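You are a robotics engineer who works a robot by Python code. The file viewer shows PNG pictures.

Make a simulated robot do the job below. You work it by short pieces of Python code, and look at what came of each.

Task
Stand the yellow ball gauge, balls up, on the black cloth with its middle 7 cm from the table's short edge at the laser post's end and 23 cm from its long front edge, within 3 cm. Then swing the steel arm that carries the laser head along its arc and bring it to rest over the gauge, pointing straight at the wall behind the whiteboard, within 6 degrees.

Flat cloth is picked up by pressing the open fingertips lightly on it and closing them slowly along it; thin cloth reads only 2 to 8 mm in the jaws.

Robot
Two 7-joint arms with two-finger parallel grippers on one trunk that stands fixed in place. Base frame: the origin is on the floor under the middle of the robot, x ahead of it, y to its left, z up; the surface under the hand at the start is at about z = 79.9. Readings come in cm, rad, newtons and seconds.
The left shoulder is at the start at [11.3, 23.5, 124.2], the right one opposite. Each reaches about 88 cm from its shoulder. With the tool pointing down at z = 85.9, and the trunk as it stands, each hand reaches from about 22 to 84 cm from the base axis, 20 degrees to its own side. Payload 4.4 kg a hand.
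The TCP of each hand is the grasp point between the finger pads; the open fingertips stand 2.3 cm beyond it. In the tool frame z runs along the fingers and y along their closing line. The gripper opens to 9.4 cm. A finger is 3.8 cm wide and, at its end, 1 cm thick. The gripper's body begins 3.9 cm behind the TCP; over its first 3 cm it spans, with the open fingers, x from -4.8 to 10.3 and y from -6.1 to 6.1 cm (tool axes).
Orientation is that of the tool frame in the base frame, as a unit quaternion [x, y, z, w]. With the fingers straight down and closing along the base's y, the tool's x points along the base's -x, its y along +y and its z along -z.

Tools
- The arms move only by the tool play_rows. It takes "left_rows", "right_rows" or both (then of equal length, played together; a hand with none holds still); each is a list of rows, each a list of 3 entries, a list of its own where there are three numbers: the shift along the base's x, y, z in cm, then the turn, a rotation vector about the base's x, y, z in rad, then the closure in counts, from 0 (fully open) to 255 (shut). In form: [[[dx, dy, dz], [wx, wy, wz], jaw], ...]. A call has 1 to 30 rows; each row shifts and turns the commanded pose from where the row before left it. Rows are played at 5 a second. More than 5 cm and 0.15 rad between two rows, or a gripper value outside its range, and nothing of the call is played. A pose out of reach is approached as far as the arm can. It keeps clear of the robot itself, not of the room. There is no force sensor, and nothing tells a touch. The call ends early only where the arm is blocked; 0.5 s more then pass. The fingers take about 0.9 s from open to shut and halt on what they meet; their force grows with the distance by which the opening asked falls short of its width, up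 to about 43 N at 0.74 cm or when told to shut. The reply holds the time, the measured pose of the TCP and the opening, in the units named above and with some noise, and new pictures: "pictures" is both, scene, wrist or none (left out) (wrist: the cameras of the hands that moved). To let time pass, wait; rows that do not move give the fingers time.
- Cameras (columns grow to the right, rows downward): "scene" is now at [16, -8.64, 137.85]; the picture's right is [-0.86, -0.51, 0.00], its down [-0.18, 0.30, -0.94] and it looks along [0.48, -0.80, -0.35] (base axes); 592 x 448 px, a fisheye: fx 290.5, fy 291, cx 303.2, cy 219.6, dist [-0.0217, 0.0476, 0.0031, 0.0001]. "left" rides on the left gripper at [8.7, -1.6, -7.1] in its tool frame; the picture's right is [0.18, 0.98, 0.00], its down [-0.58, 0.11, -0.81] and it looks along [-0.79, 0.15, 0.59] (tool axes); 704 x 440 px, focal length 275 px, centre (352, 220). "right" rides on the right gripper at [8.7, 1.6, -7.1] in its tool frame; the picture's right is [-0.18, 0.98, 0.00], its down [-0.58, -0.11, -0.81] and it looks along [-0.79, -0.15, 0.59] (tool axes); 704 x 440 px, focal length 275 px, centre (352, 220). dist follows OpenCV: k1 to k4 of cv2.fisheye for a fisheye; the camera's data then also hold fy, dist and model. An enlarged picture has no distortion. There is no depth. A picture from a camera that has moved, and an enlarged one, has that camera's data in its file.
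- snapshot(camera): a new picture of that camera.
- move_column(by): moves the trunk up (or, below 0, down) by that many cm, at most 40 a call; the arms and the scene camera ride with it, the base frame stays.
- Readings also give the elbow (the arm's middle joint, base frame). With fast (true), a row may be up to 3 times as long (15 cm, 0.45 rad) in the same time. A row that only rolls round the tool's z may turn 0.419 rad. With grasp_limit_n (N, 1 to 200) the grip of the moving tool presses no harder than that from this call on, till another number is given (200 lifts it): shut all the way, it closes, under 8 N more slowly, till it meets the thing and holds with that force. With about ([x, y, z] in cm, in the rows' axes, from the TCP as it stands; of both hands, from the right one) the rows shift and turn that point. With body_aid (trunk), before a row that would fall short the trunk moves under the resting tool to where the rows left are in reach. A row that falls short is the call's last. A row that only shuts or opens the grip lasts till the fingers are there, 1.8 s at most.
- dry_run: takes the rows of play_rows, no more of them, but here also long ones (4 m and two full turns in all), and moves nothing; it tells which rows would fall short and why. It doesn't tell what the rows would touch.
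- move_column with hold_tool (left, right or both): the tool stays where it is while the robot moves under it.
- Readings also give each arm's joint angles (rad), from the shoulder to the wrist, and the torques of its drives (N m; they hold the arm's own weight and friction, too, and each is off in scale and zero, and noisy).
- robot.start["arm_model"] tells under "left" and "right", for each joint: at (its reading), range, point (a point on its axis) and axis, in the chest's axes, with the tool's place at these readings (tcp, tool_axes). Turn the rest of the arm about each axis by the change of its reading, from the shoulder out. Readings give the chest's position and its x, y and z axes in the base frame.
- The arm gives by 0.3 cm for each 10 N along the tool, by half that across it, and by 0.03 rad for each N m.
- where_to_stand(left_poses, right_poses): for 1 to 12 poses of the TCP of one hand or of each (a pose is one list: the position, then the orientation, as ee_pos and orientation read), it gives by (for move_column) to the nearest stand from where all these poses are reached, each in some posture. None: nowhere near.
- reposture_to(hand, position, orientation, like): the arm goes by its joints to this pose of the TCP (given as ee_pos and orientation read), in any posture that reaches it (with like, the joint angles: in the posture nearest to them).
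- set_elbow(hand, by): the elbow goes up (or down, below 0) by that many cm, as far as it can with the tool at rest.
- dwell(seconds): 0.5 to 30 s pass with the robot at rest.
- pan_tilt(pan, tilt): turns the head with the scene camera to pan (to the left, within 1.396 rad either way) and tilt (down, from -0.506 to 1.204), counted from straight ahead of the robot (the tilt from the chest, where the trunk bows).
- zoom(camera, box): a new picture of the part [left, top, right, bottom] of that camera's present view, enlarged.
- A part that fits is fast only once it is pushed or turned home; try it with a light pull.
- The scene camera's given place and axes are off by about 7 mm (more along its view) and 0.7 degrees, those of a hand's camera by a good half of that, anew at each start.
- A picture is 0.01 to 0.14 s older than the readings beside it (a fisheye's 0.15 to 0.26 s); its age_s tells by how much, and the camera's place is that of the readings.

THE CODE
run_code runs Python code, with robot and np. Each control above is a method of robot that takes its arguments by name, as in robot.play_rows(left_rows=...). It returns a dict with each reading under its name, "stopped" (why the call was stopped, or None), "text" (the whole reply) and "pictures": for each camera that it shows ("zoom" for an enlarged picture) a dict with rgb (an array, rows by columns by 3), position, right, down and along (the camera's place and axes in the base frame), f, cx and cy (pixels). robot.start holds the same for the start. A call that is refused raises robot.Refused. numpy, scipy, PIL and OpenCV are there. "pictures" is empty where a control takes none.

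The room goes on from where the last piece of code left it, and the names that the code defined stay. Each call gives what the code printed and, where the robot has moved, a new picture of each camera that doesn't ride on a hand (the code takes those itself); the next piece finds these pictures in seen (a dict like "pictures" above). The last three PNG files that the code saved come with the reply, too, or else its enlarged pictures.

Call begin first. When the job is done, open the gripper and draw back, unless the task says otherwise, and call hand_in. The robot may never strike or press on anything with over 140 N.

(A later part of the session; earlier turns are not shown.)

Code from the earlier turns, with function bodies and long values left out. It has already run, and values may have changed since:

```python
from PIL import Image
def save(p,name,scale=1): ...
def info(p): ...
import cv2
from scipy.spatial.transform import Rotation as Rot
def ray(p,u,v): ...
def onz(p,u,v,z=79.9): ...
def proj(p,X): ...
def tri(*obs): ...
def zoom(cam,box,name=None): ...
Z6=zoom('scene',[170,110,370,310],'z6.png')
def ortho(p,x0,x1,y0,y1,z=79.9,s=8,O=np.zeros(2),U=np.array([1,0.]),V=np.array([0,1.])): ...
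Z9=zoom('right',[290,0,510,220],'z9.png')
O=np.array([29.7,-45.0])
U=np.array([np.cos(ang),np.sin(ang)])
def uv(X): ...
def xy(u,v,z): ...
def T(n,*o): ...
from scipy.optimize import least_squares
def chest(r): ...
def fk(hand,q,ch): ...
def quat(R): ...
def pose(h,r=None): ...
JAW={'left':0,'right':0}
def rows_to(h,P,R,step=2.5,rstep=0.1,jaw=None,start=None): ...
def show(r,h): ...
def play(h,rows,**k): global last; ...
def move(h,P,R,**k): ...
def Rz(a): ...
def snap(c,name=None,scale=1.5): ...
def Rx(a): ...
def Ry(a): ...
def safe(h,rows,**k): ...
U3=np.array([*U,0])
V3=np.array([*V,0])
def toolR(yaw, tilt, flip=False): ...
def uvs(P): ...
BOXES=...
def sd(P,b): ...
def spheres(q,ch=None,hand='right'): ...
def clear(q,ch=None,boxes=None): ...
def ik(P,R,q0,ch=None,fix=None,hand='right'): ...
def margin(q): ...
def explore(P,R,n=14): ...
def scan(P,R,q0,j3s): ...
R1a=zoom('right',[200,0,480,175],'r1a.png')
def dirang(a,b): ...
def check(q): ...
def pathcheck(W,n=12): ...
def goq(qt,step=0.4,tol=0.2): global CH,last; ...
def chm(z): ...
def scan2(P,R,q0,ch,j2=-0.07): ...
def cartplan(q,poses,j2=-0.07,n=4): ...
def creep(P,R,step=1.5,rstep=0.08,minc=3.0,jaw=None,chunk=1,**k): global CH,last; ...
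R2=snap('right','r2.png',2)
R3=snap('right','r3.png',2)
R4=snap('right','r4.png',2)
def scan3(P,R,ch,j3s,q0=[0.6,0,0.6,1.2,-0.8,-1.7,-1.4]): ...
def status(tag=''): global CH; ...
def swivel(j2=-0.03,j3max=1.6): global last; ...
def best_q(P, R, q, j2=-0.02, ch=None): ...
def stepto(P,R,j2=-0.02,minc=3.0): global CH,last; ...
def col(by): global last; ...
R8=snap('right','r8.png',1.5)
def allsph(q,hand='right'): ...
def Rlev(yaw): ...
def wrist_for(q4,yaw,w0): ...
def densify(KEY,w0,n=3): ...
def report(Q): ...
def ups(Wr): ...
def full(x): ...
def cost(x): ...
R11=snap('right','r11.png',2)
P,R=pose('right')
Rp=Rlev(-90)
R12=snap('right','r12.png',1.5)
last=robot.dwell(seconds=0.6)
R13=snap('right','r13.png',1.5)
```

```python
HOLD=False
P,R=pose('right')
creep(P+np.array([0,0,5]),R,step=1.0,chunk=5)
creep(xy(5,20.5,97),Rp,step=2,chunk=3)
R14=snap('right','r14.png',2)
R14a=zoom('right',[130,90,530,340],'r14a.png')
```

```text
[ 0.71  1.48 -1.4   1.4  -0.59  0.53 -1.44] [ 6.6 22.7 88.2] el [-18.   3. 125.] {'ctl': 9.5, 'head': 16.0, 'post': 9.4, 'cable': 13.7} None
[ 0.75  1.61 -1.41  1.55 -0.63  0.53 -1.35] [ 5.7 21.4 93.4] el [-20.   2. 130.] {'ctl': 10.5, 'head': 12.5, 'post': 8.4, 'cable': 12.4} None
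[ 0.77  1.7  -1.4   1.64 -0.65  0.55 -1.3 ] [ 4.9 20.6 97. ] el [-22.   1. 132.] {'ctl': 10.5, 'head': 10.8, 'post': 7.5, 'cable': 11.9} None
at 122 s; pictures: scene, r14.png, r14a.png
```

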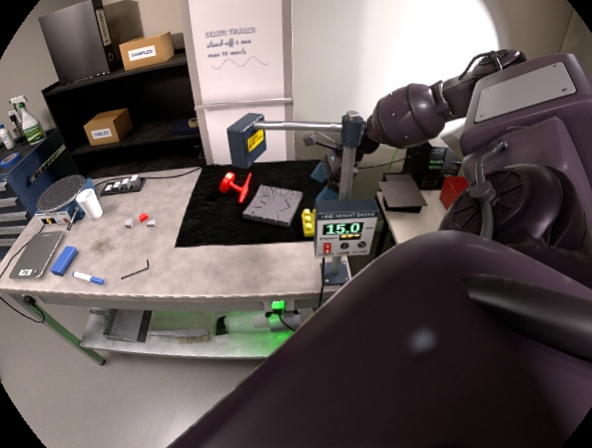

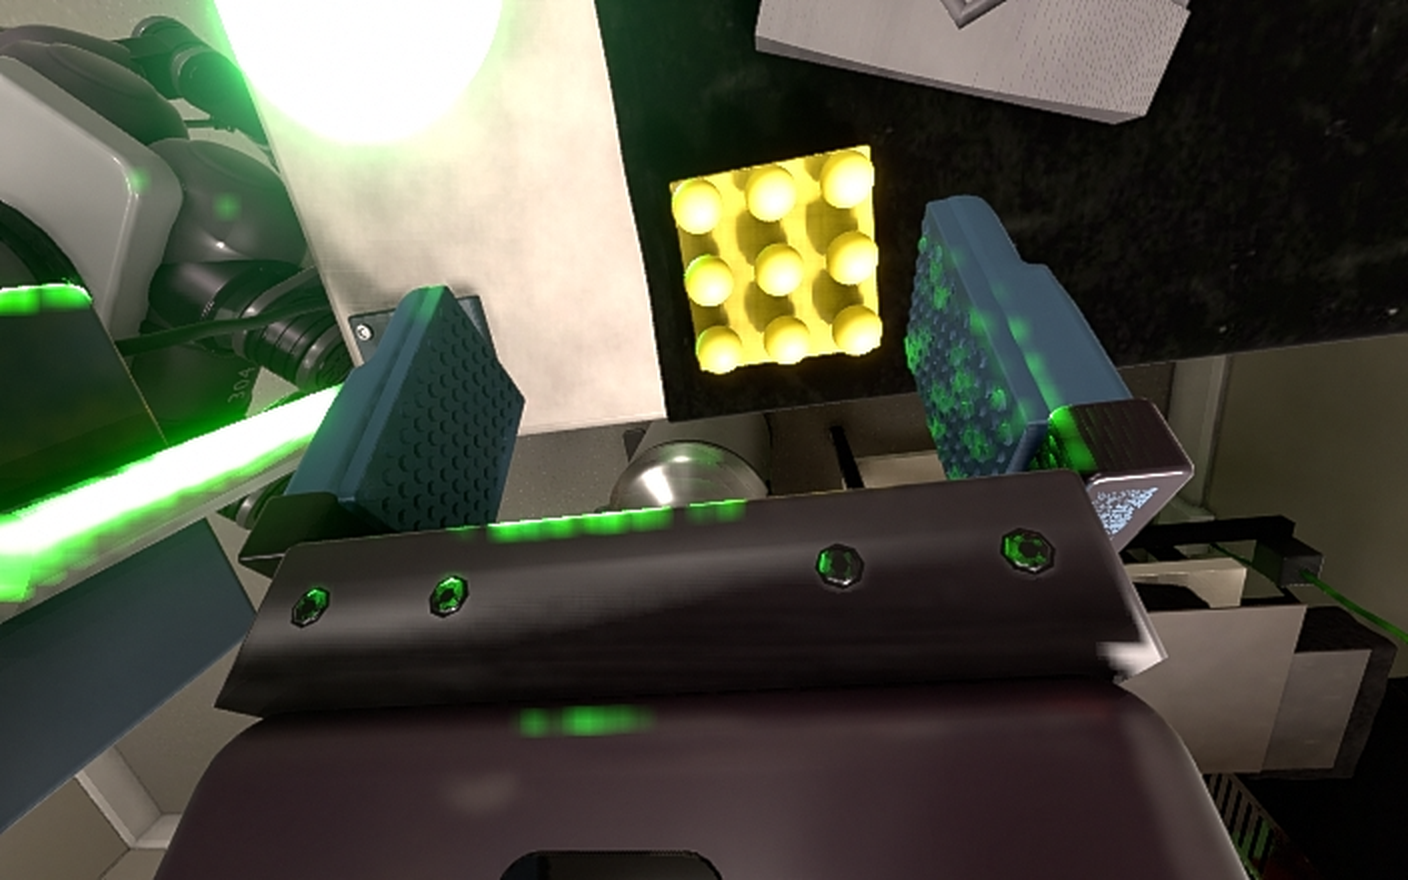

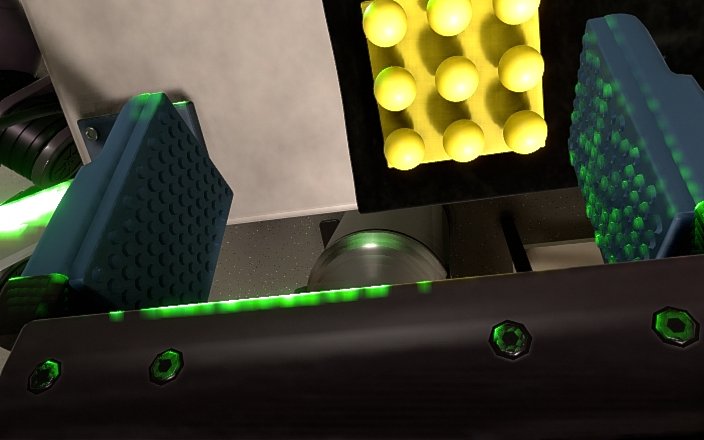

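```python
g=uv(onz(R14,780/2,270/2,83.3))
for z in (79.9,80.3):
    se=[uv(onz(R14,a/2,b/2,z)) for a,b in [(525,436),(660,420)]]; fe=[uv(onz(R14,a/2,b/2,z)) for a,b in [(277,165),(335,325)]]
    print(g,se,fe,'-> from short edge %.1f, from front %.1f'%(g[0]-np.mean([s[0] for s in se]),g[1]-np.mean([s[1] for s in fe])))
ok=creep(xy(3,24,112),toolR(-90,20),step=2.5,chunk=3,minc=4)
if ok: ok=creep(xy(3,24,130),toolR(-85,5),step=2.5,chunk=3,minc=4)
status()
R15=snap('right','r15.png',1.5)
```

```text
[ 6.448 22.607 83.3  ] [array([-0.485,  7.515, 79.9  ]), array([-0.549, 15.372, 79.9  ])] [array([14.982, -0.995, 79.9  ]), array([ 7.126, -1.286, 79.9  ])] -> from short edge 7.0, from front 23.7
[ 6.448 22.607 83.3  ] [array([-0.358,  7.727, 80.3  ]), array([-0.421, 15.471, 80.3  ])] [array([14.887, -0.661, 80.3  ]), array([ 7.144, -0.948, 80.3  ])] -> from short edge 6.8, from front 23.4
[ 0.89  1.78 -1.39  1.66 -0.82  0.72 -1.1 ] [  4.2  22.  103.4] el [-22.  -1. 135.] {'ctl': 12.0, 'head': 9.7, 'post': 9.0, 'cable': 15.9} None
[ 0.98  1.83 -1.32  1.63 -0.95  0.94 -0.97] [  3.3  23.7 109.9] el [-23.  -2. 138.] {'ctl': 13.8, 'head': 10.7, 'post': 10.6, 'cable': 21.2} None
[ 1.01  1.84 -1.3   1.62 -0.98  1.01 -0.95] [  3.2  24.2 112.2] el [-23.  -2. 138.] {'ctl': 14.7, 'head': 11.0, 'post': 11.1, 'cable': 23.1} None
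[ 1.1   1.87 -1.21  1.62 -1.09  1.23 -0.79] [  3.   24.  118.8] el [-23.  -2. 139.] {'ctl': 17.5, 'head': 11.4, 'post': 11.0, 'cable': 28.2} None
[ 1.19  1.85 -1.11  1.58 -1.18  1.48 -0.69] [  3.1  23.9 125.4] el [-23.  -2. 140.] {'ctl': 21.7, 'head': 14.1, 'post': 10.9, 'cable': 33.7} None
[ 1.4   1.83 -1.22  1.53 -1.23  1.64 -0.65] [  2.9  23.8 129.8] el [-22.  -1. 140.] {'ctl': 25.3, 'head': 16.6, 'post': 12.2, 'cable': 37.2} None
 [ 1.4   1.83 -1.22  1.53 -1.23  1.64 -0.65] [  2.9  23.8 129.8] el [-21.7  -1.5 140.3] chz 127.58 w 9.4 {'ctl': 25.3, 'head': 16.6, 'post': 12.2, 'cable': 37.2} None
at 128 s; pictures: scene, r15.png
```

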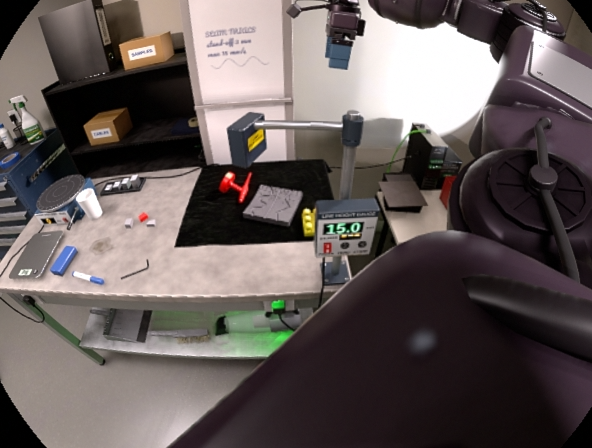

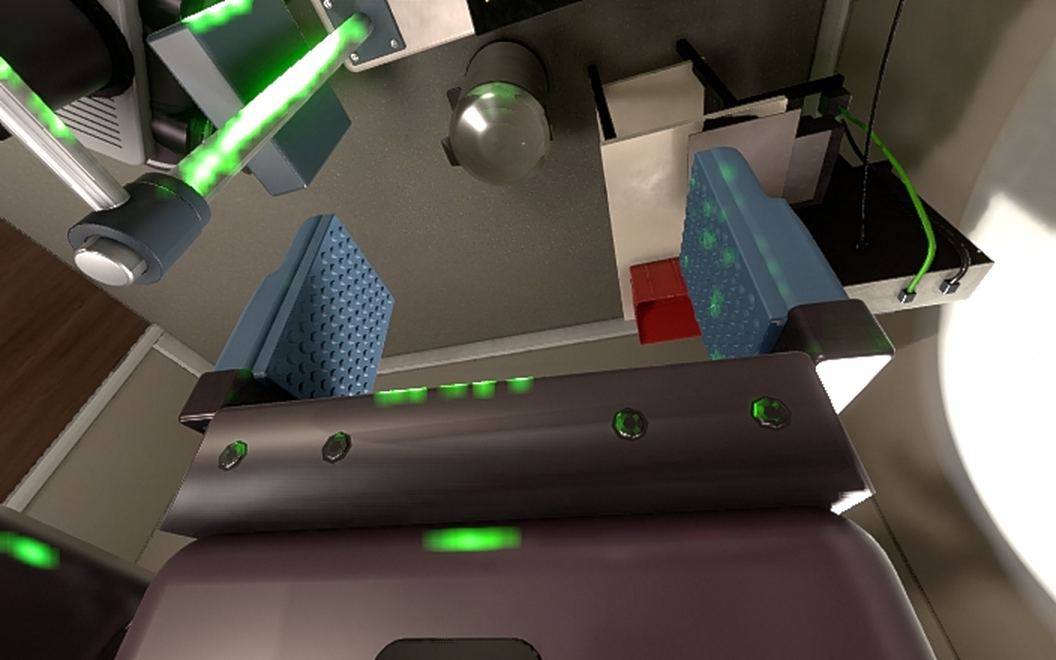

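```python
ok=creep(xy(12,12,130),toolR(-84,0),step=2.5,chunk=3,minc=4)
R16=snap('right','r16.png',2)
ok=ok and creep(xy(18,5.8,129),toolR(-84,0),step=2.5,chunk=3,minc=3)
R17=snap('right','r17.png',2); status()
```

```text
[ 1.42  1.82 -1.16  1.74 -1.23  1.67 -0.42] [  7.5  17.8 129.9] el [-22.  -2. 141.] {'ctl': 22.5, 'head': 11.0, 'post': 7.4, 'cable': 35.6} None
[ 1.45  1.77 -1.12  1.91 -1.22  1.71 -0.18] [ 12.   12.2 129.9] el [-20.  -0. 141.] {'ctl': 20.8, 'head': 7.5, 'post': 6.8, 'cable': 34.3} None
[ 1.47  1.68 -1.08  2.02 -1.2   1.71  0.02] [ 16.5   7.2 129.4] el [-17.   2. 140.] {'ctl': 20.8, 'head': 5.1, 'post': 10.2, 'cable': 34.1} None
[ 1.48  1.64 -1.08  2.04 -1.2   1.7   0.09] [ 18.1   5.7 129. ] el [-16.   2. 140.] {'ctl': 20.9, 'head': 4.6, 'post': 11.5, 'cable': 34.1} None
 [ 1.48  1.64 -1.08  2.04 -1.2   1.7   0.09] [ 18.1   5.7 129. ] el [-16.1   2.2 139.8] chz 127.57 w 9.4 {'ctl': 20.9, 'head': 4.6, 'post': 11.5, 'cable': 34.1} None
at 131 s; pictures: scene, r16.png, r17.png
```

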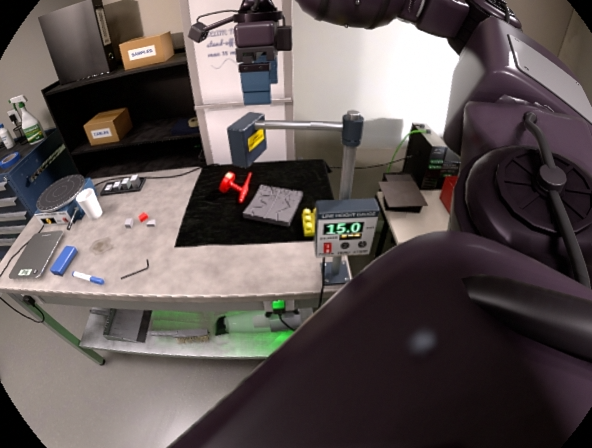

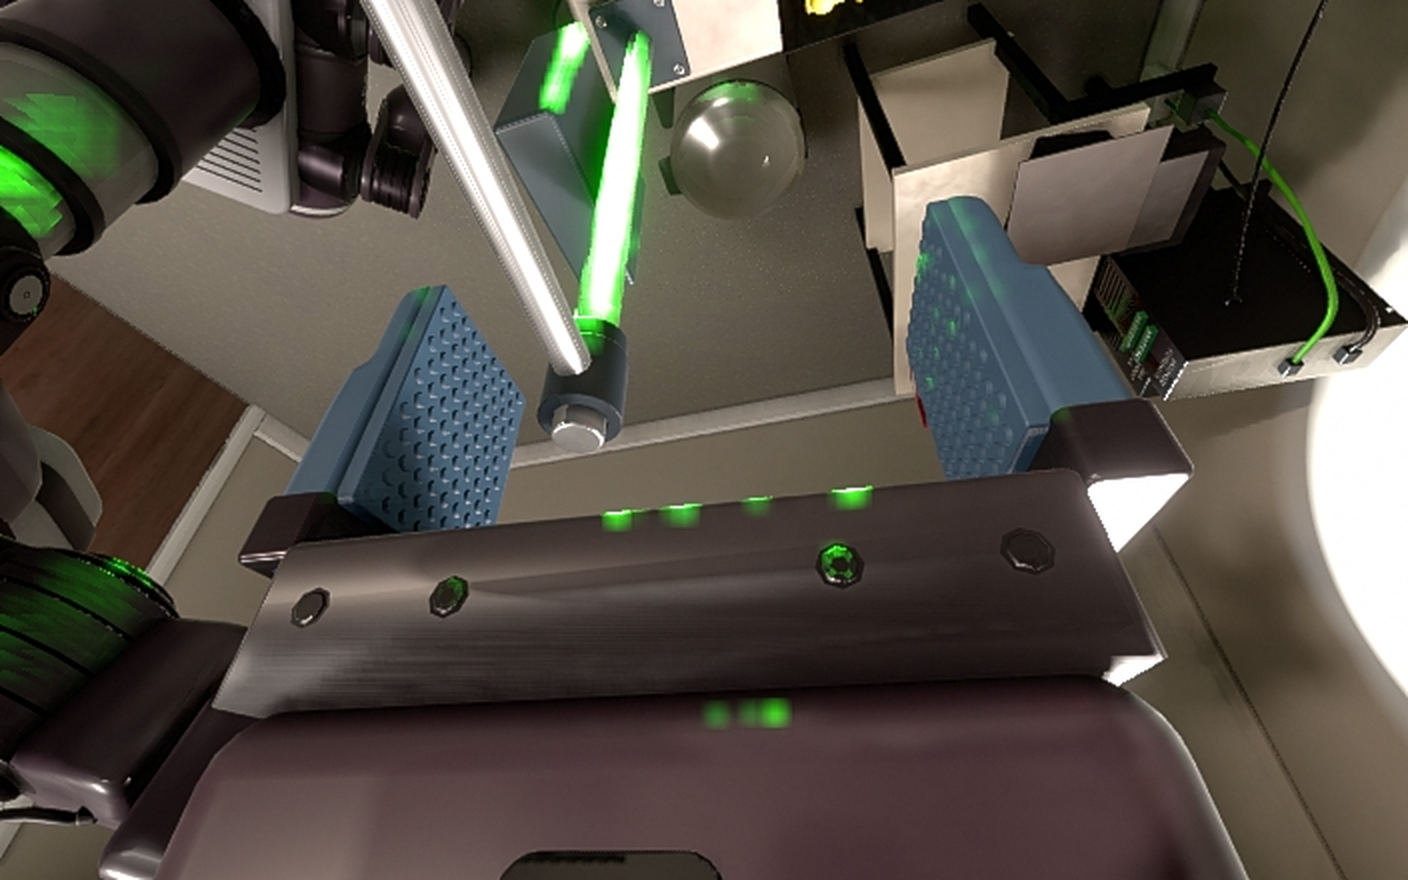

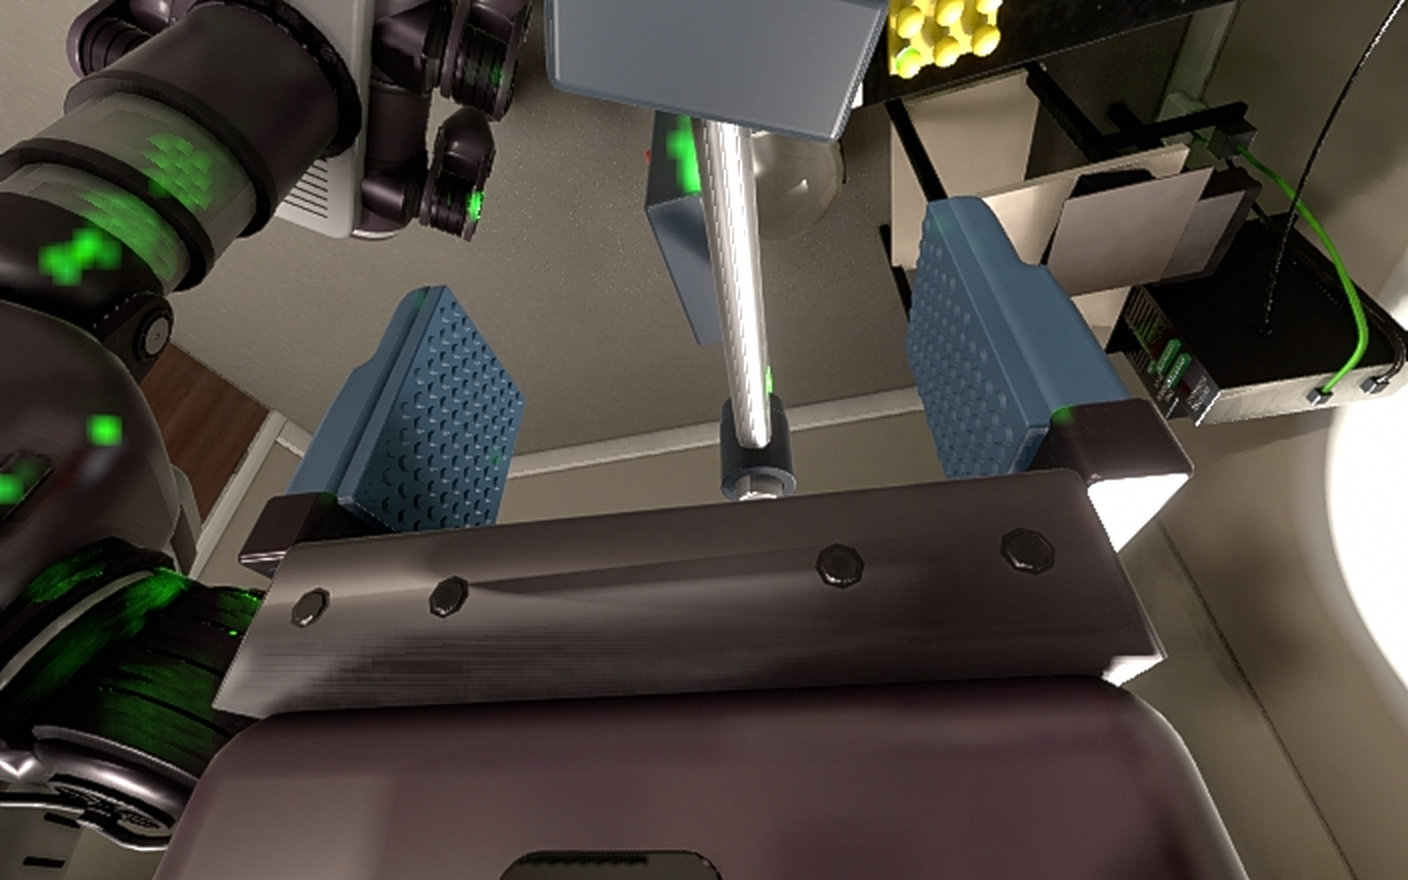

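```python
obs={'post':[(R15,106/1.5,266/1.5),(R16,578/2,436/2),(Z9,204,128)],
'FL':[(R11,185/2,368/2),(R12,18/1.5,355/1.5),(R16,300,10.5),(R14,365/2,331/2)],
'BL':[(R11,297/2,350/2),(R12,127/1.5,340/1.5),(R13,106/1.5,348/1.5)],
'FR':[(R11,246/2,483/2),(R12,87/1.5,460/1.5),(R13,67/1.5,472/1.5),(R15,353/1.5,56/1.5)],
'BR':[(R12,186/1.5,452/1.5),(R13,171/1.5,464/1.5),(R15,394/1.5,44/1.5),(R16,679/2,69/2)],
'pFR':[(R2,126,12),(R3,135,91),(R4,94,110.5),(R14,378,18),(R1a,623,51),(R8,388/1.5,124/1.5)],
'pBR':[(R11,598,38.5),(R14,1143/2,57),(R8,2/1.5,41/1.5),(R1a,565,239),(Z9,132,229)],
'zig':[(R2,22,24),(R3,35,97),(R8,214/1.5,137/1.5),(R1a,610,152)],
'ctlTL':[(R15,149/1.5,38/1.5),(R16,497/2,129/2),(R17,646/2,209/2)]}
names=list(obs)
def corr(p,e):
    C=np.stack([p['right'],p['down'],p['along']],1); C2=C@Rot.from_rotvec(e[3:6]).as_matrix()
    q=dict(p); q['position']=np.array(p['position'])+C@e[:3]; q['right'],q['down'],q['along']=C2.T; return q
P17,Rt17=pose('right')
fing=[((1.9,-4.7,2.3),(221.5,142.5)),((-1.9,-4.7,2.3),(263,201)),((1.9,4.7,2.3),(464.7,100)),((-1.9,4.7,2.3),(453.3,174.7))]
def res(x):
    e=x[:6]; out=[*(e[:3]/0.3),*(e[3:]/0.006)]
    for i,n in enumerate(names):
        X=x[6+3*i:9+3*i]
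        for p,u,v in obs[n]:
            o,d=ray(corr(p,e),u,v); D=X-o; r=np.linalg.norm(D); out+=list((D-d*(D@d))/(0.08+0.004*r))
    for X,px in fing:
        o,d=ray(corr(R17,e),*px); D=P17+Rt17@np.array(X)-o; out+=list((D-d*(D@d))/0.3)
    return np.array(out)
x0=np.concatenate([np.zeros(6)]+[tri(*obs[n])[0] for n in names])
s=least_squares(res,x0,loss='soft_l1'); E=s.x[:6]; print(E[:3],np.degrees(E[3:]),np.sqrt(np.mean(s.fun**2)))
PT={n:s.x[6+3*i:9+3*i] for i,n in enumerate(names)}
for n in names: print(n,uv(PT[n]),'raw',uv(x0[6+3*names.index(n):9+3*names.index(n)]))
print('screw centre',uv(np.mean([PT[k] for k in('FL','BL','FR','BR')],0)))
# rod axis as the cut of two planes
def plane(p,a,b):
    o,d1=ray(p,*a); _,d2=ray(p,*b); n=np.cross(d1,d2); return o,n/np.linalg.norm(n)
c16,c17=corr(R16,E),corr(R17,E)
o1,n1=plane(c16,(400/2,5/2),(571/2,355/2)); o2,n2=plane(c17,(723/2,130/2),(753/2,430/2))
for u_ in (6,12,18):
    X=np.linalg.solve(np.array([n1,n2,U3]),np.array([n1@o1,n2@o2,u_+O@U])); print('rod',uv(X))
print('head top near corners',uv(onz(c17,553/2,84/2,121.5)),uv(onz(c17,838/2,141/2,121.5)))
```

```text
[0.211 0.243 0.464] [-0.039  0.213  0.106] 0.3166543945908605
post [  3.532   4.562 123.308] raw [  3.575   4.18  123.107]
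FL [ 6.124  1.948 81.299] raw [ 6.641  1.687 81.653]
BL [ 6.106  7.27  81.35 ] raw [ 6.538  7.094 81.766]
FR [ 0.868  1.773 81.184] raw [ 1.415  1.653 81.666]
BR [ 0.86   7.064 81.262] raw [ 1.445  6.907 81.69 ]
pFR [14.515 23.002 82.103] raw [14.297 22.546 83.22 ]
pBR [ 9.285 37.005 81.998] raw [ 9.166 36.287 82.96 ]
zig [13.48  30.67  81.241] raw [13.22  29.822 82.476]
ctlTL [  9.316  -0.001 105.616] raw [  9.984  -0.158 105.81 ]
screw centre [ 3.489  4.514 81.274]
rod [  6.      4.867 120.433]
rod [ 12.      5.772 120.565]
rod [ 18.      6.677 120.698]
head top near corners [ 21.681   3.262 121.5  ] [ 18.418   9.734 121.5  ]
at 131 s; pictures: none, as the robot has not moved
```

```python
PIV=np.array([3.51,4.54]); th0=8.6
def onarc(th,r=11.0,z=121.0): return xy(PIV[0]+r*np.cos(np.radians(th)),PIV[1]+r*np.sin(np.radians(th)),z)
def Rarc(th): return toolR(-90+th,0)
BOXES['post']=([2.1,3.1,80],[4.9,5.9,123.4]); BOXES['rod']=([1.3,2.3,116],[5.7,6.8,122]); HEADBOX=BOXES['head']; BOXES['head']=([18.4,2.5,113],[25,11.5,121.7])
q=np.array(last['right_joint angles'])
for th in (8.6,30,50,70,90):
    q,e=ik(onarc(th),Rarc(th),q); print(th,q.round(2),round(e,3),{k:round(v,1) for k,v in check(q).items() if k in('post','ctl','head')},clear(q)['post'])
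JAW['right']=110
creep(onarc(th0,z=127),Rarc(th0),step=1.5,chunk=3,minc=2)
last=robot.dwell(seconds=0.5); status()
R18=snap('right','r18.png',1.5)
```

```text
8.6 [ 1.33  1.76 -1.16  2.16 -1.3   1.49  0.07] 0.0 {'ctl': 12.1, 'head': 1.4, 'post': 5.4} (5.4, 4)
30 [ 1.32  1.77 -1.19  2.05 -1.31  1.49  0.32] 0.0 {'ctl': 12.5, 'head': 0.8, 'post': 5.1} (5.1, 4)
50 [ 1.3   1.81 -1.21  1.98 -1.3   1.49  0.55] 0.0 {'ctl': 13.4, 'head': 1.9, 'post': 5.0} (5.0, 4)
70 [ 1.28  1.87 -1.23  1.94 -1.29  1.47  0.79] 0.0 {'ctl': 14.8, 'head': 4.5, 'post': 5.2} (5.2, 4)
90 [ 1.26  1.95 -1.25  1.93 -1.27  1.44  1.05] 0.0 {'ctl': 16.3, 'head': 8.6, 'post': 5.5} (5.5, 4)
[ 1.41  1.76 -1.09  2.1  -1.21  1.62  0.06] [ 14.4   6.1 127.1] el [-20.  -0. 140.] {'ctl': 17.9, 'head': 3.5, 'post': 8.4, 'cable': 31.4} None
 [ 1.41  1.76 -1.09  2.1  -1.21  1.62  0.06] [ 14.4   6.1 127.1] el [-19.5  -0.1 139.8] chz 127.58 w 6.02 {'ctl': 17.9, 'head': 3.5, 'post': 8.4, 'cable': 31.4} None
at 134 s; pictures: scene, r18.png
```

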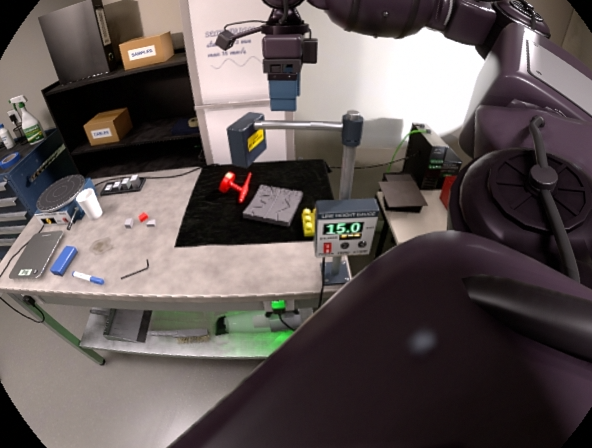

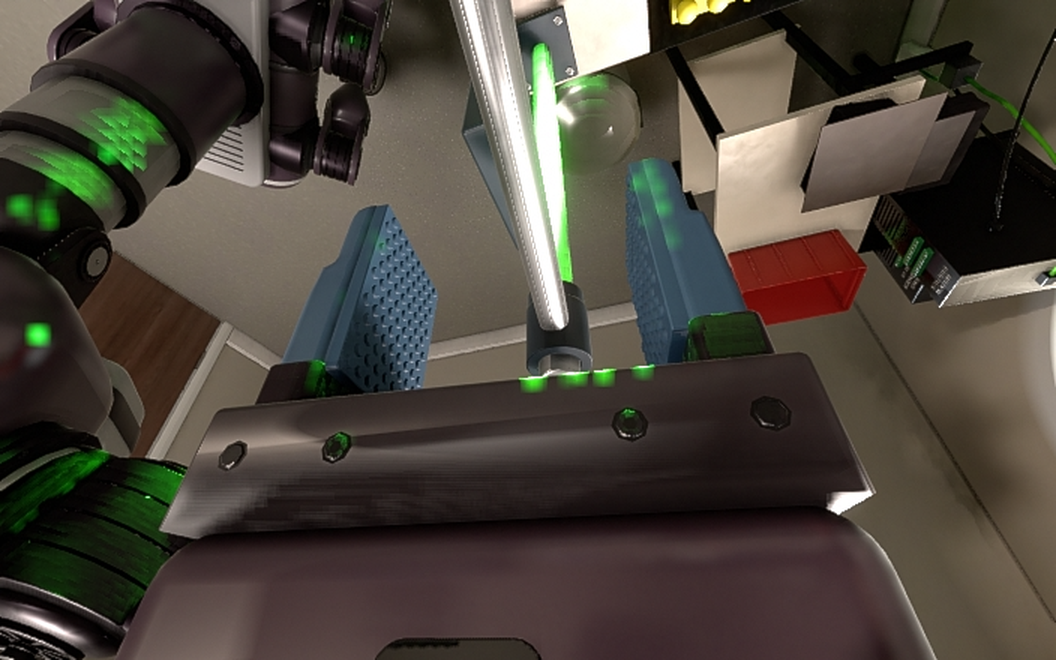

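```python
c18=corr(R18,E)
a,b=uv(onz(c18,485/1.5,5/1.5,120.6)),uv(onz(c18,552/1.5,315/1.5,120.5)); print(a,b,np.degrees(np.arctan2(a[1]-b[1],a[0]-b[0])))
if abs(np.interp(14.39,[b[0],a[0]],[b[1],a[1]])-6.18)<0.5:
    creep(onarc(th0,z=121.0),Rarc(th0),step=1.0,chunk=3,minc=-5)
show(last,'right')
R19=snap('right','r19.png',1.5)
Zf=zoom('scene',[220,70,380,180],'zf.png')
```

```text
[ 18.901   6.855 120.6  ] [  5.298   4.716 120.5  ] 8.934979999758692
[ 1.36  1.76 -1.11  2.13 -1.25  1.57  0.06] [ 14.3   6.2 124.4] el [-20.   0. 139.] {'ctl': 15.3, 'head': 1.8, 'post': 7.4, 'cable': 28.7} None
[ 1.34  1.75 -1.17  2.15 -1.3   1.5   0.07] [ 14.4   6.2 121.7] el [-20.   0. 140.] {'ctl': 12.6, 'head': 1.5, 'post': 5.6, 'cable': 26.0} None
[ 1.32  1.75 -1.17  2.16 -1.31  1.48  0.07] [ 14.2   6.2 120.8] el [-20.   0. 139.] {'ctl': 11.8, 'head': 1.6, 'post': 5.2, 'cable': 25.1} None
stopped None | pos [ 44.06 -39.13 120.82] uv [ 14.23    6.178 120.82 ] q [0.948, 0.318, 0.0, 0.0] w 5.41 
  joints [1.321, 1.752, -1.173, 2.157, -1.312, 1.485, 0.07] elbow [16.13, -59.36, 139.09] [-19.755   0.317 139.09 ] chest [3.98, -0.07, 127.75] 
  tau [12.81, 8.53, 9.38, -2.21, 0.06, -0.04, 0.0]
at 137 s; pictures: scene, r19.png, zf.png
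```

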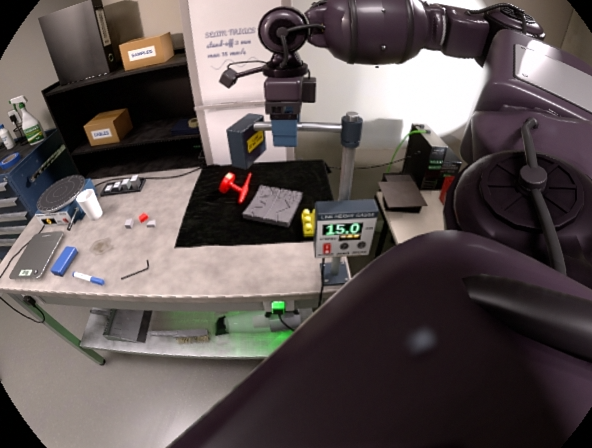

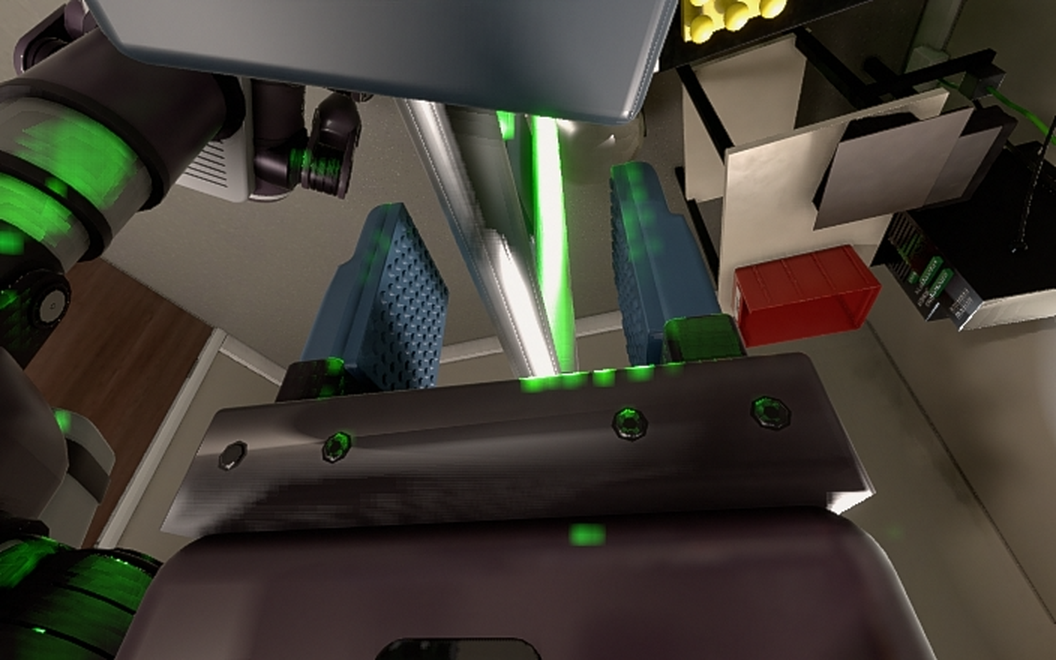

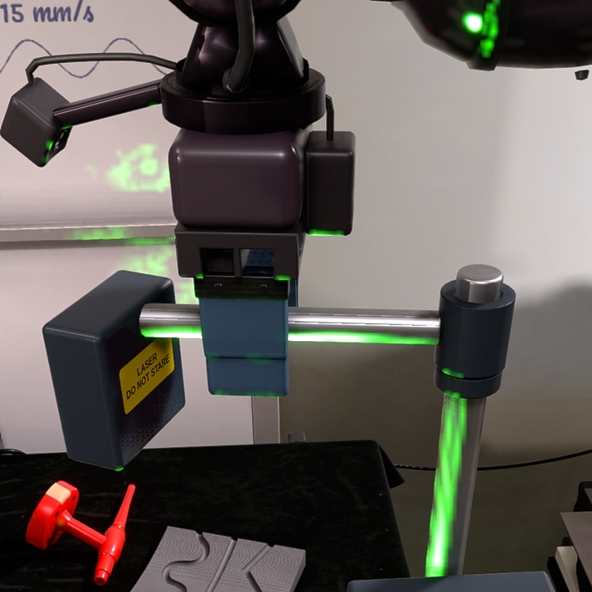

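```python
play('right',[[[0,0,0],[0,0,0],255]],grasp_limit_n=15)
last=robot.dwell(seconds=0.6); show(last,'right')
def toolth():
    P,R=pose('right'); x=R[:,0]; d=uv(P)[:2]-PIV
    return 'tool heading %.1f  pos angle %.1f  r %.2f z %.2f'%(np.degrees(np.arctan2(x@V3,x@U3)),np.degrees(np.arctan2(d[1],d[0])),np.linalg.norm(d),P[2])
print(toolth())
def swing(deg,per=2.0):
    P,R=pose('right'); piv=xy(PIV[0],PIV[1],P[2]); n=int(np.ceil(abs(deg)/per))
    rows=[[[0,0,0],[0,0,-np.radians(deg)/n],255] for _ in range(n)]
    t=robot.dry_run(right_rows=rows,about=(piv-P).tolist())['text']
    if 'every row is in reach' not in t: print(t); return False
    play('right',rows,about=(piv-P).tolist()); print(toolth(),{k:round(v,1) for k,v in check(np.array(last['right_joint angles'])).items() if k in('post','ctl')})
    return not last['stopped']
if 1.0<last['right_gripper_width']<2.2: swing(10,1.5)
R20=snap('right','r20.png',1.5)
```

```text
stopped None | pos [ 44.02 -39.02 120.79] uv [ 14.281   6.072 120.79 ] q [0.949, 0.315, -0.001, 0.001] w 1.61 
  joints [1.318, 1.754, -1.171, 2.159, -1.312, 1.485, 0.073] elbow [16.1, -59.31, 139.17] [-19.74    0.261 139.17 ] chest [4.02, -0.05, 127.88] 
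  tau [12.52, 8.68, 9.48, -3.09, -0.51, -0.04, -0.43]
stopped None | pos [ 44.02 -39.02 120.79] uv [ 14.281   6.072 120.79 ] q [0.949, 0.315, -0.001, 0.001] w 1.61 
  joints [1.318, 1.754, -1.171, 2.159, -1.312, 1.485, 0.072] elbow [16.1, -59.31, 139.17] [-19.74    0.261 139.17 ] chest [4.02, -0.05, 127.88] 
  tau [12.92, 8.51, 9.22, -3.15, -0.49, 0.0, -0.24]
tool heading 9.0  pos angle 8.1  r 10.88 z 120.79
stopped None | pos [ 44.97 -40.64 120.87] uv [ 13.785   7.884 120.87 ] q [0.972, 0.234, -0.002, -0.001] w 1.61 
  joints [1.307, 1.754, -1.173, 2.108, -1.312, 1.489, 0.19] elbow [16.04, -59.4, 138.97] [-19.846   0.281 138.97 ] chest [4.02, -0.07, 127.88] 
  tau [13.77, 9.15, 10.33, -3.5, -0.53, -0.38, -0.18]
tool heading 18.6  pos angle 18.0  r 10.81 z 120.87 {'ctl': 11.9, 'post': 4.9}
at 143 s; pictures: scene, r20.png
```

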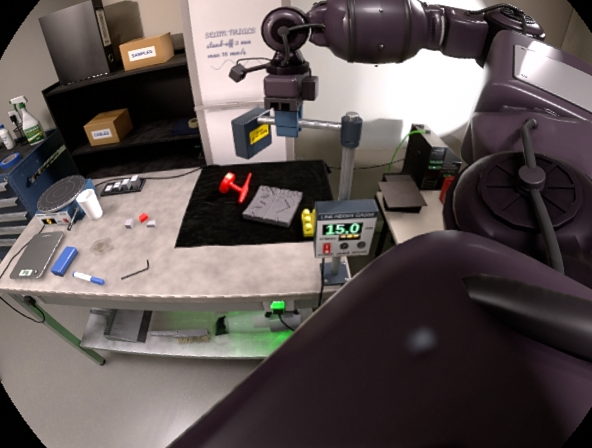

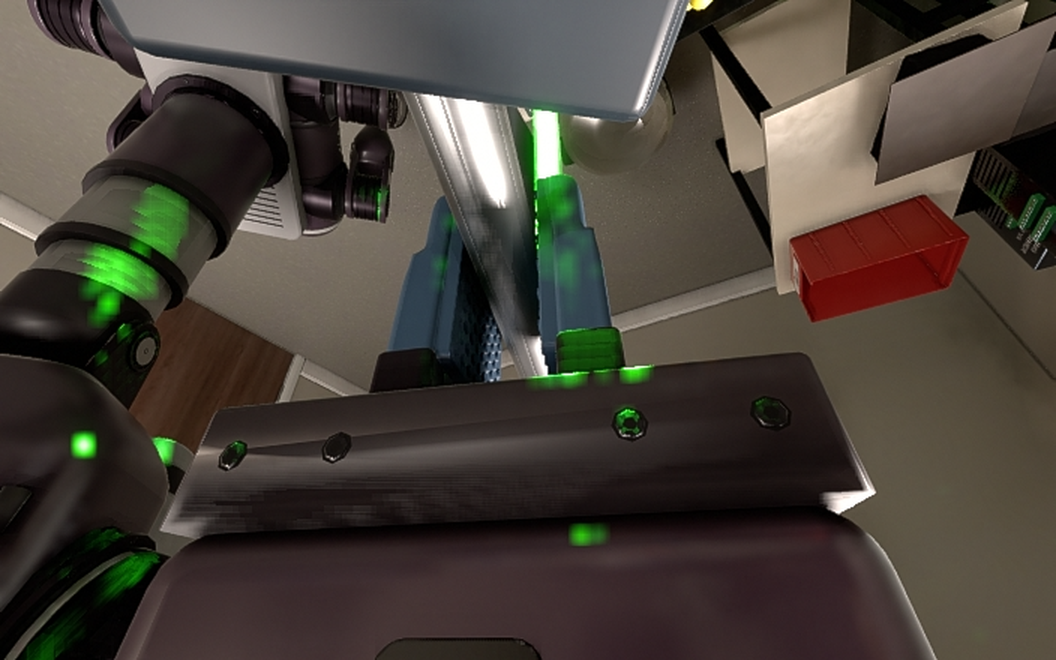

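```python
for k in range(3):
    P,R=pose('right'); cur=np.degrees(np.arctan2(R[:,0]@V3,R[:,0]@U3))
    d=(90.2-cur)/(3-k)
    if not swing(d,1.5): break
    tau=np.array(last['right_joint torques'])
    if np.abs(tau[4:]).max()>2.0: print('load high'); break
last=robot.dwell(seconds=0.8); print(toolth())
R21=snap('right','r21.png',1.5)
```

```text
stopped None | pos [ 46.2  -44.94 120.82] uv [ 11.567  11.767 120.82 ] q [1.0, 0.03, -0.001, 0.001] w 1.61 
  joints [1.278, 1.784, -1.182, 2.007, -1.314, 1.489, 0.469] elbow [14.75, -59.62, 139.47] [-20.905  -0.489 139.47 ] chest [4.02, -0.05, 127.88] 
  tau [13.37, 10.28, 10.2, -3.98, -0.62, -0.09, -0.1]
tool heading 42.3  pos angle 41.9  r 10.82 z 120.82 {'ctl': 12.6, 'post': 4.6}
stopped None | pos [ 45.56 -49.26 120.86] uv [  8.028  14.326 120.86 ] q [0.984, -0.176, -0.003, 0.0] w 1.61 
  joints [1.239, 1.845, -1.19, 1.943, -1.299, 1.471, 0.749] elbow [12.59, -60.13, 139.8] [-22.778  -1.678 139.8  ] chest [4.0, 0.04, 127.92] 
  tau [12.27, 9.67, 10.09, -4.58, -0.82, -0.38, 0.18]
tool heading 66.0  pos angle 65.2  r 10.78 z 120.86 {'ctl': 14.1, 'post': 4.8}
stopped None | pos [ 43.33 -52.97 120.8 ] uv [  3.815  15.321 120.8  ] q [0.929, -0.371, -0.003, 0.0] w 1.61 
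  joints [1.196, 1.934, -1.201, 1.927, -1.271, 1.438, 1.04] elbow [9.45, -59.71, 140.67] [-24.671  -4.219 140.67 ] chest [4.04, 0.01, 127.87] 
  tau [10.21, 13.88, 10.32, -6.69, -1.21, -0.17, 0.63]
tool heading 89.2  pos angle 88.4  r 10.79 z 120.80 {'ctl': 15.9, 'post': 5.2}
tool heading 89.2  pos angle 88.4  r 10.79 z 120.80
at 154 s; pictures: scene, r21.png
```

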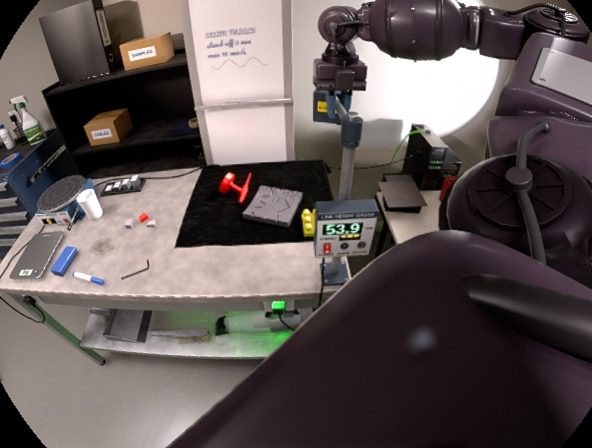

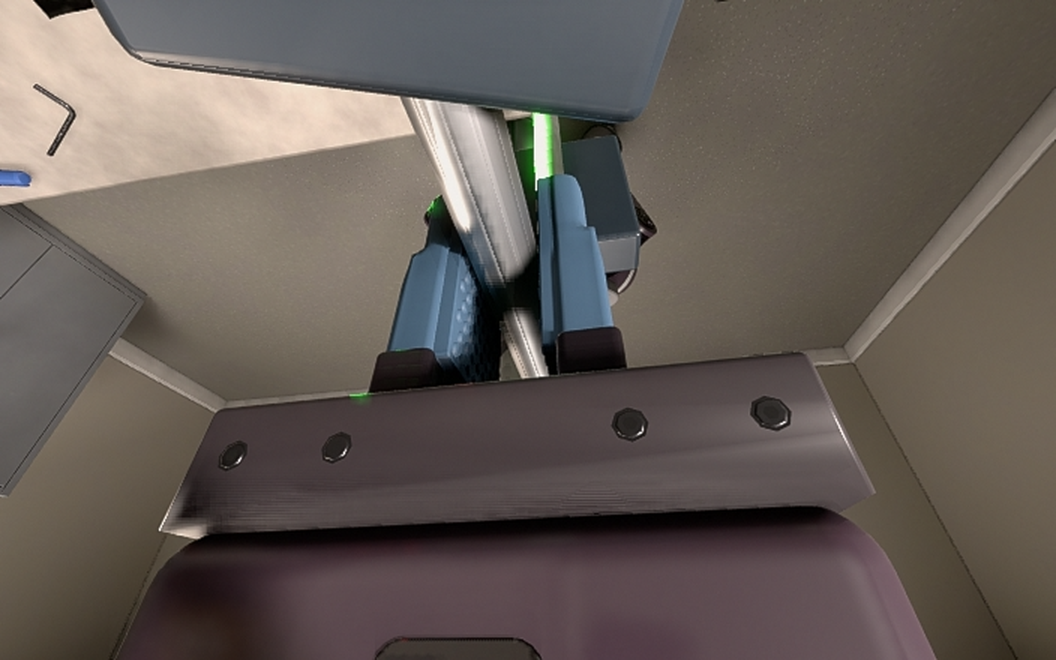

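```python
play('right',[[[0,0,0],[0,0,0],110]])
last=robot.dwell(seconds=1.0); show(last,'right')
P,R=pose('right')
creep(P+np.array([0,0,7.5]),R,step=1.5,chunk=5,minc=-5)
creep(onarc(90,r=16,z=131),Rarc(90),step=1.5,chunk=5,minc=2,jaw=0); JAW['right']=0
last=robot.dwell(seconds=1.5)
R22=snap('right','r22.png',2)
Zg=zoom('scene',[270,80,410,270],'zg.png')
```

```text
stopped None | pos [ 43.35 -53.17 120.94] uv [  3.686  15.475 120.94 ] q [0.926, -0.378, -0.003, -0.001] w 5.32 
  joints [1.196, 1.936, -1.201, 1.918, -1.269, 1.442, 1.051] elbow [9.45, -59.71, 140.67] [-24.671  -4.219 140.67 ] chest [4.18, -0.07, 127.87] 
  tau [10.51, 10.21, 9.59, -2.53, -0.01, 0.02, 0.1]
stopped None | pos [ 43.34 -53.13 120.95] uv [  3.708  15.44  120.95 ] q [0.925, -0.379, -0.003, -0.001] w 5.32 
  joints [1.196, 1.936, -1.201, 1.918, -1.269, 1.442, 1.051] elbow [9.45, -59.71, 140.67] [-24.671  -4.219 140.67 ] chest [4.18, -0.04, 127.87] 
  tau [10.31, 10.77, 9.58, -2.69, -0.01, 0.0, 0.02]
[ 1.27  1.94 -1.09  1.85 -1.21  1.64  1.04] [  3.5  15.6 128.5] el [-24.  -4. 142.] {'ctl': 22.3, 'head': 9.9, 'post': 8.9, 'cable': 34.9} None
[ 1.3   1.84 -1.05  1.64 -1.26  1.74  0.95] [  3.6  20.6 131. ] el [-22.  -2. 141.] {'ctl': 26.0, 'head': 13.7, 'post': 14.4, 'cable': 37.4} None
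at 161 s; pictures: scene, r22.png, zg.png
```

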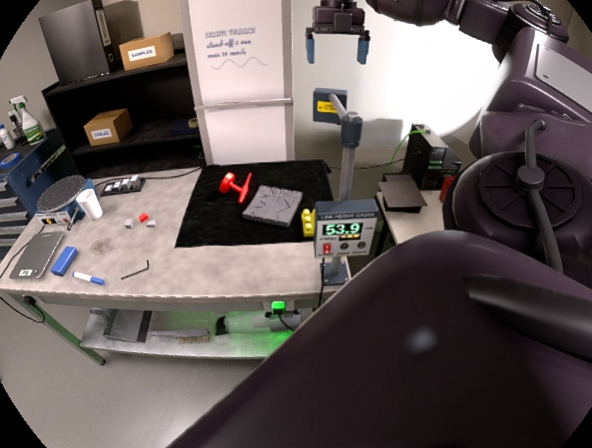

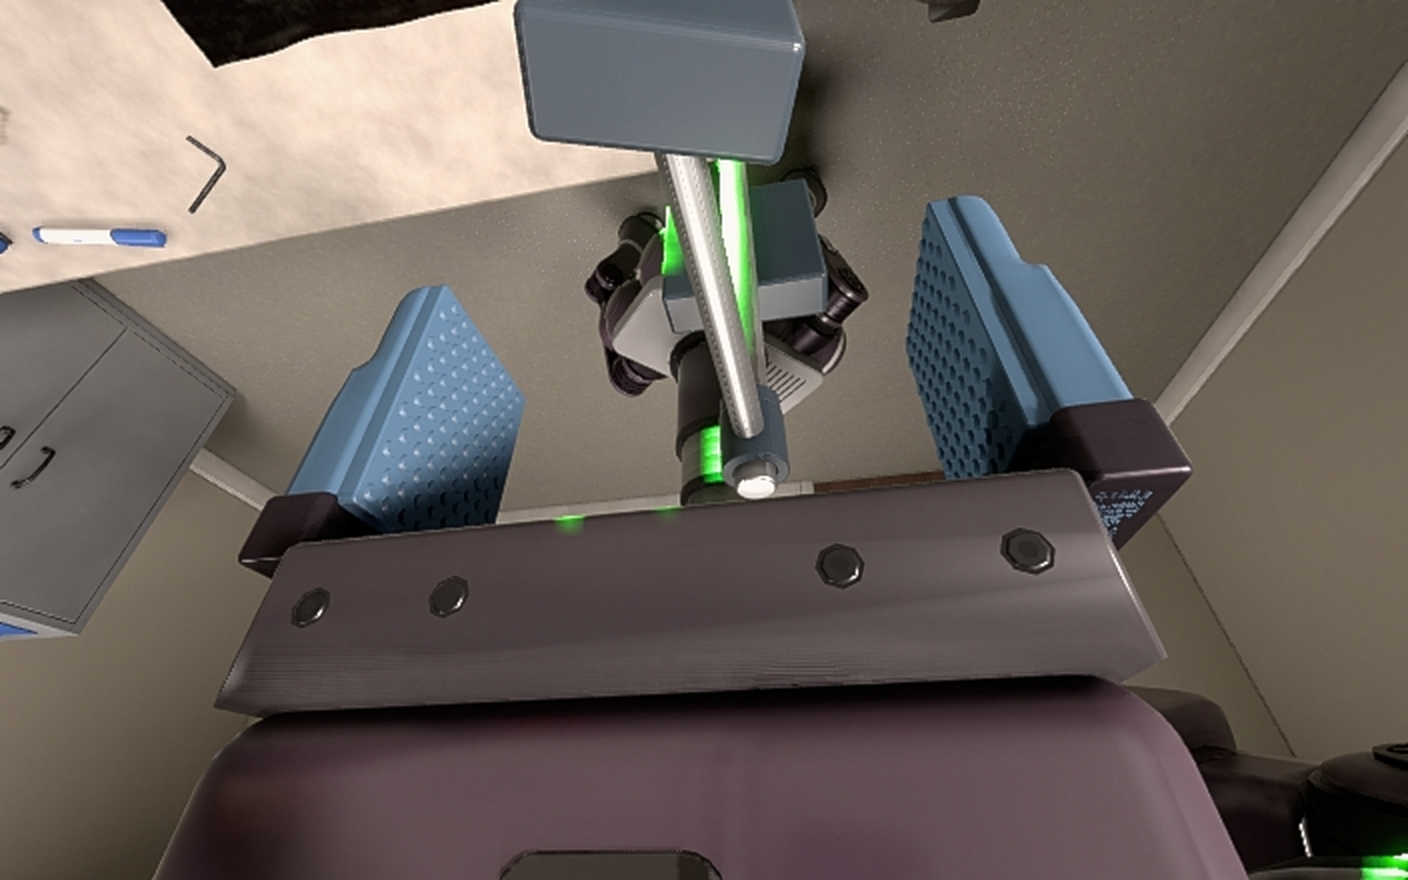

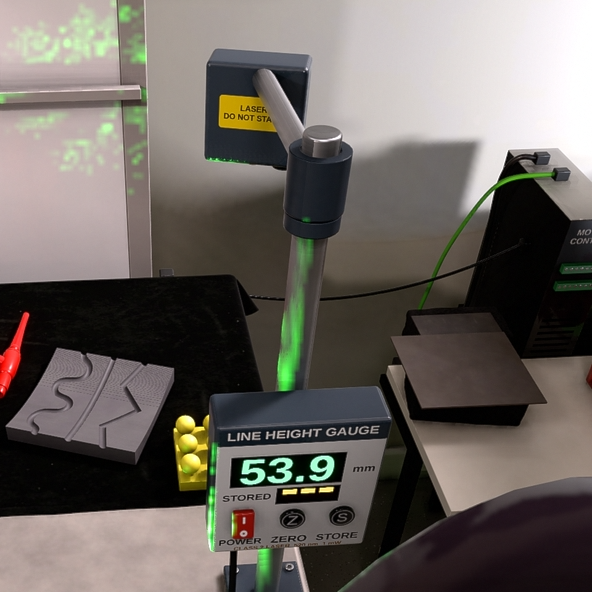

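```python
c22=corr(R22,E)
a,b=uv(onz(c22,682/2,160/2,120.65)),uv(onz(c22,746/2,420/2,120.5)); print('rod',a,b,np.degrees(np.arctan2(a[1]-b[1],a[0]-b[0])))
c1=corr(R1a,E); a,b=uv(onz(c1,300,336,0)),uv(onz(c1,459,295,0)); print('wall dir',np.degrees(np.arctan2(b[1]-a[1],b[0]-a[0])))
a,b=uv(onz(c22,0,293/2)),uv(onz(c22,650/2,173/2)); print('front edge',a,b)
c14=corr(R14,E); print('gauge',uv(onz(c14,390,135,82.95)),'short edge',uv(onz(c14,525/2,436/2)),'front',uv(onz(c14,335/2,325/2)))
print('head top',[uv(onz(c22,x/2,y/2,121.6)).round(1) for x,y in [(533,137),(779,163),(803,45),(517,8)]])
print('cloth corner now',uv(onz(c22,215/2,67/2)))
ok=creep(xy(-2,10,138),Rarc(90),step=2.5,chunk=6,minc=4)
last=robot.dwell(seconds=2.0); status()
Zh=zoom('scene',[100,90,400,300],'zh.png')
for n,px in [('plate FL',(254,296)),('plate FR',(385,321)),('toy tip',(272,174)),('cloth',(35,383))]:
    X=onz(Z6,*px,80.3); p=proj(Zh,X); print(n,p)
im=Zh['rgb'].copy()
for px in [(254,296),(385,321),(245,253),(35,383)]:
    p=proj(Zh,onz(Z6,*px,80.3)); cv2.circle(im,tuple(int(round(v)) for v in p),4,(0,200,255),1)
Image.fromarray(im).resize((1184,1184),Image.LANCZOS).save('zh.png')
```

```text
rod [  3.977  20.235 120.65 ] [  3.694   6.531 120.5  ] 88.82015139979032
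wall dir 0.142843307758891
front edge [99.855  0.431 79.9  ] [12.899 -0.318 79.9  ]
gauge [ 5.996 22.81  82.95 ] short edge [-0.808  7.944 79.9  ] front [ 6.696 -0.689 79.9  ]
head top [array([  7.9,  22.2, 121.6]), array([  1. ,  20.1, 121.6]), array([  0.2,  23. , 121.6]), array([  7. ,  25.1, 121.6])]
cloth corner now [49.715 16.982 79.9  ]
[ 1.45  2.11 -1.03  1.9  -1.1   1.86  1.01] [ -2.   10.  137.8] el [-28.  -9. 143.] {'ctl': 28.6, 'head': 19.5, 'post': 12.0, 'cable': 37.7} None
 [ 1.44  2.11 -1.03  1.9  -1.1   1.86  1.01] [ -1.9  10.1 137.8] el [-28.3  -9.3 142.9] chz 127.71 w 9.42 {'ctl': 28.6, 'head': 19.5, 'post': 11.9, 'cable': 37.7} None
plate FL [322.212 348.794]
plate FR [395.573 363.435]
toy tip [333.884 276.267]
cloth [198.903 399.409]
at 164 s; pictures: scene, zh.png
```

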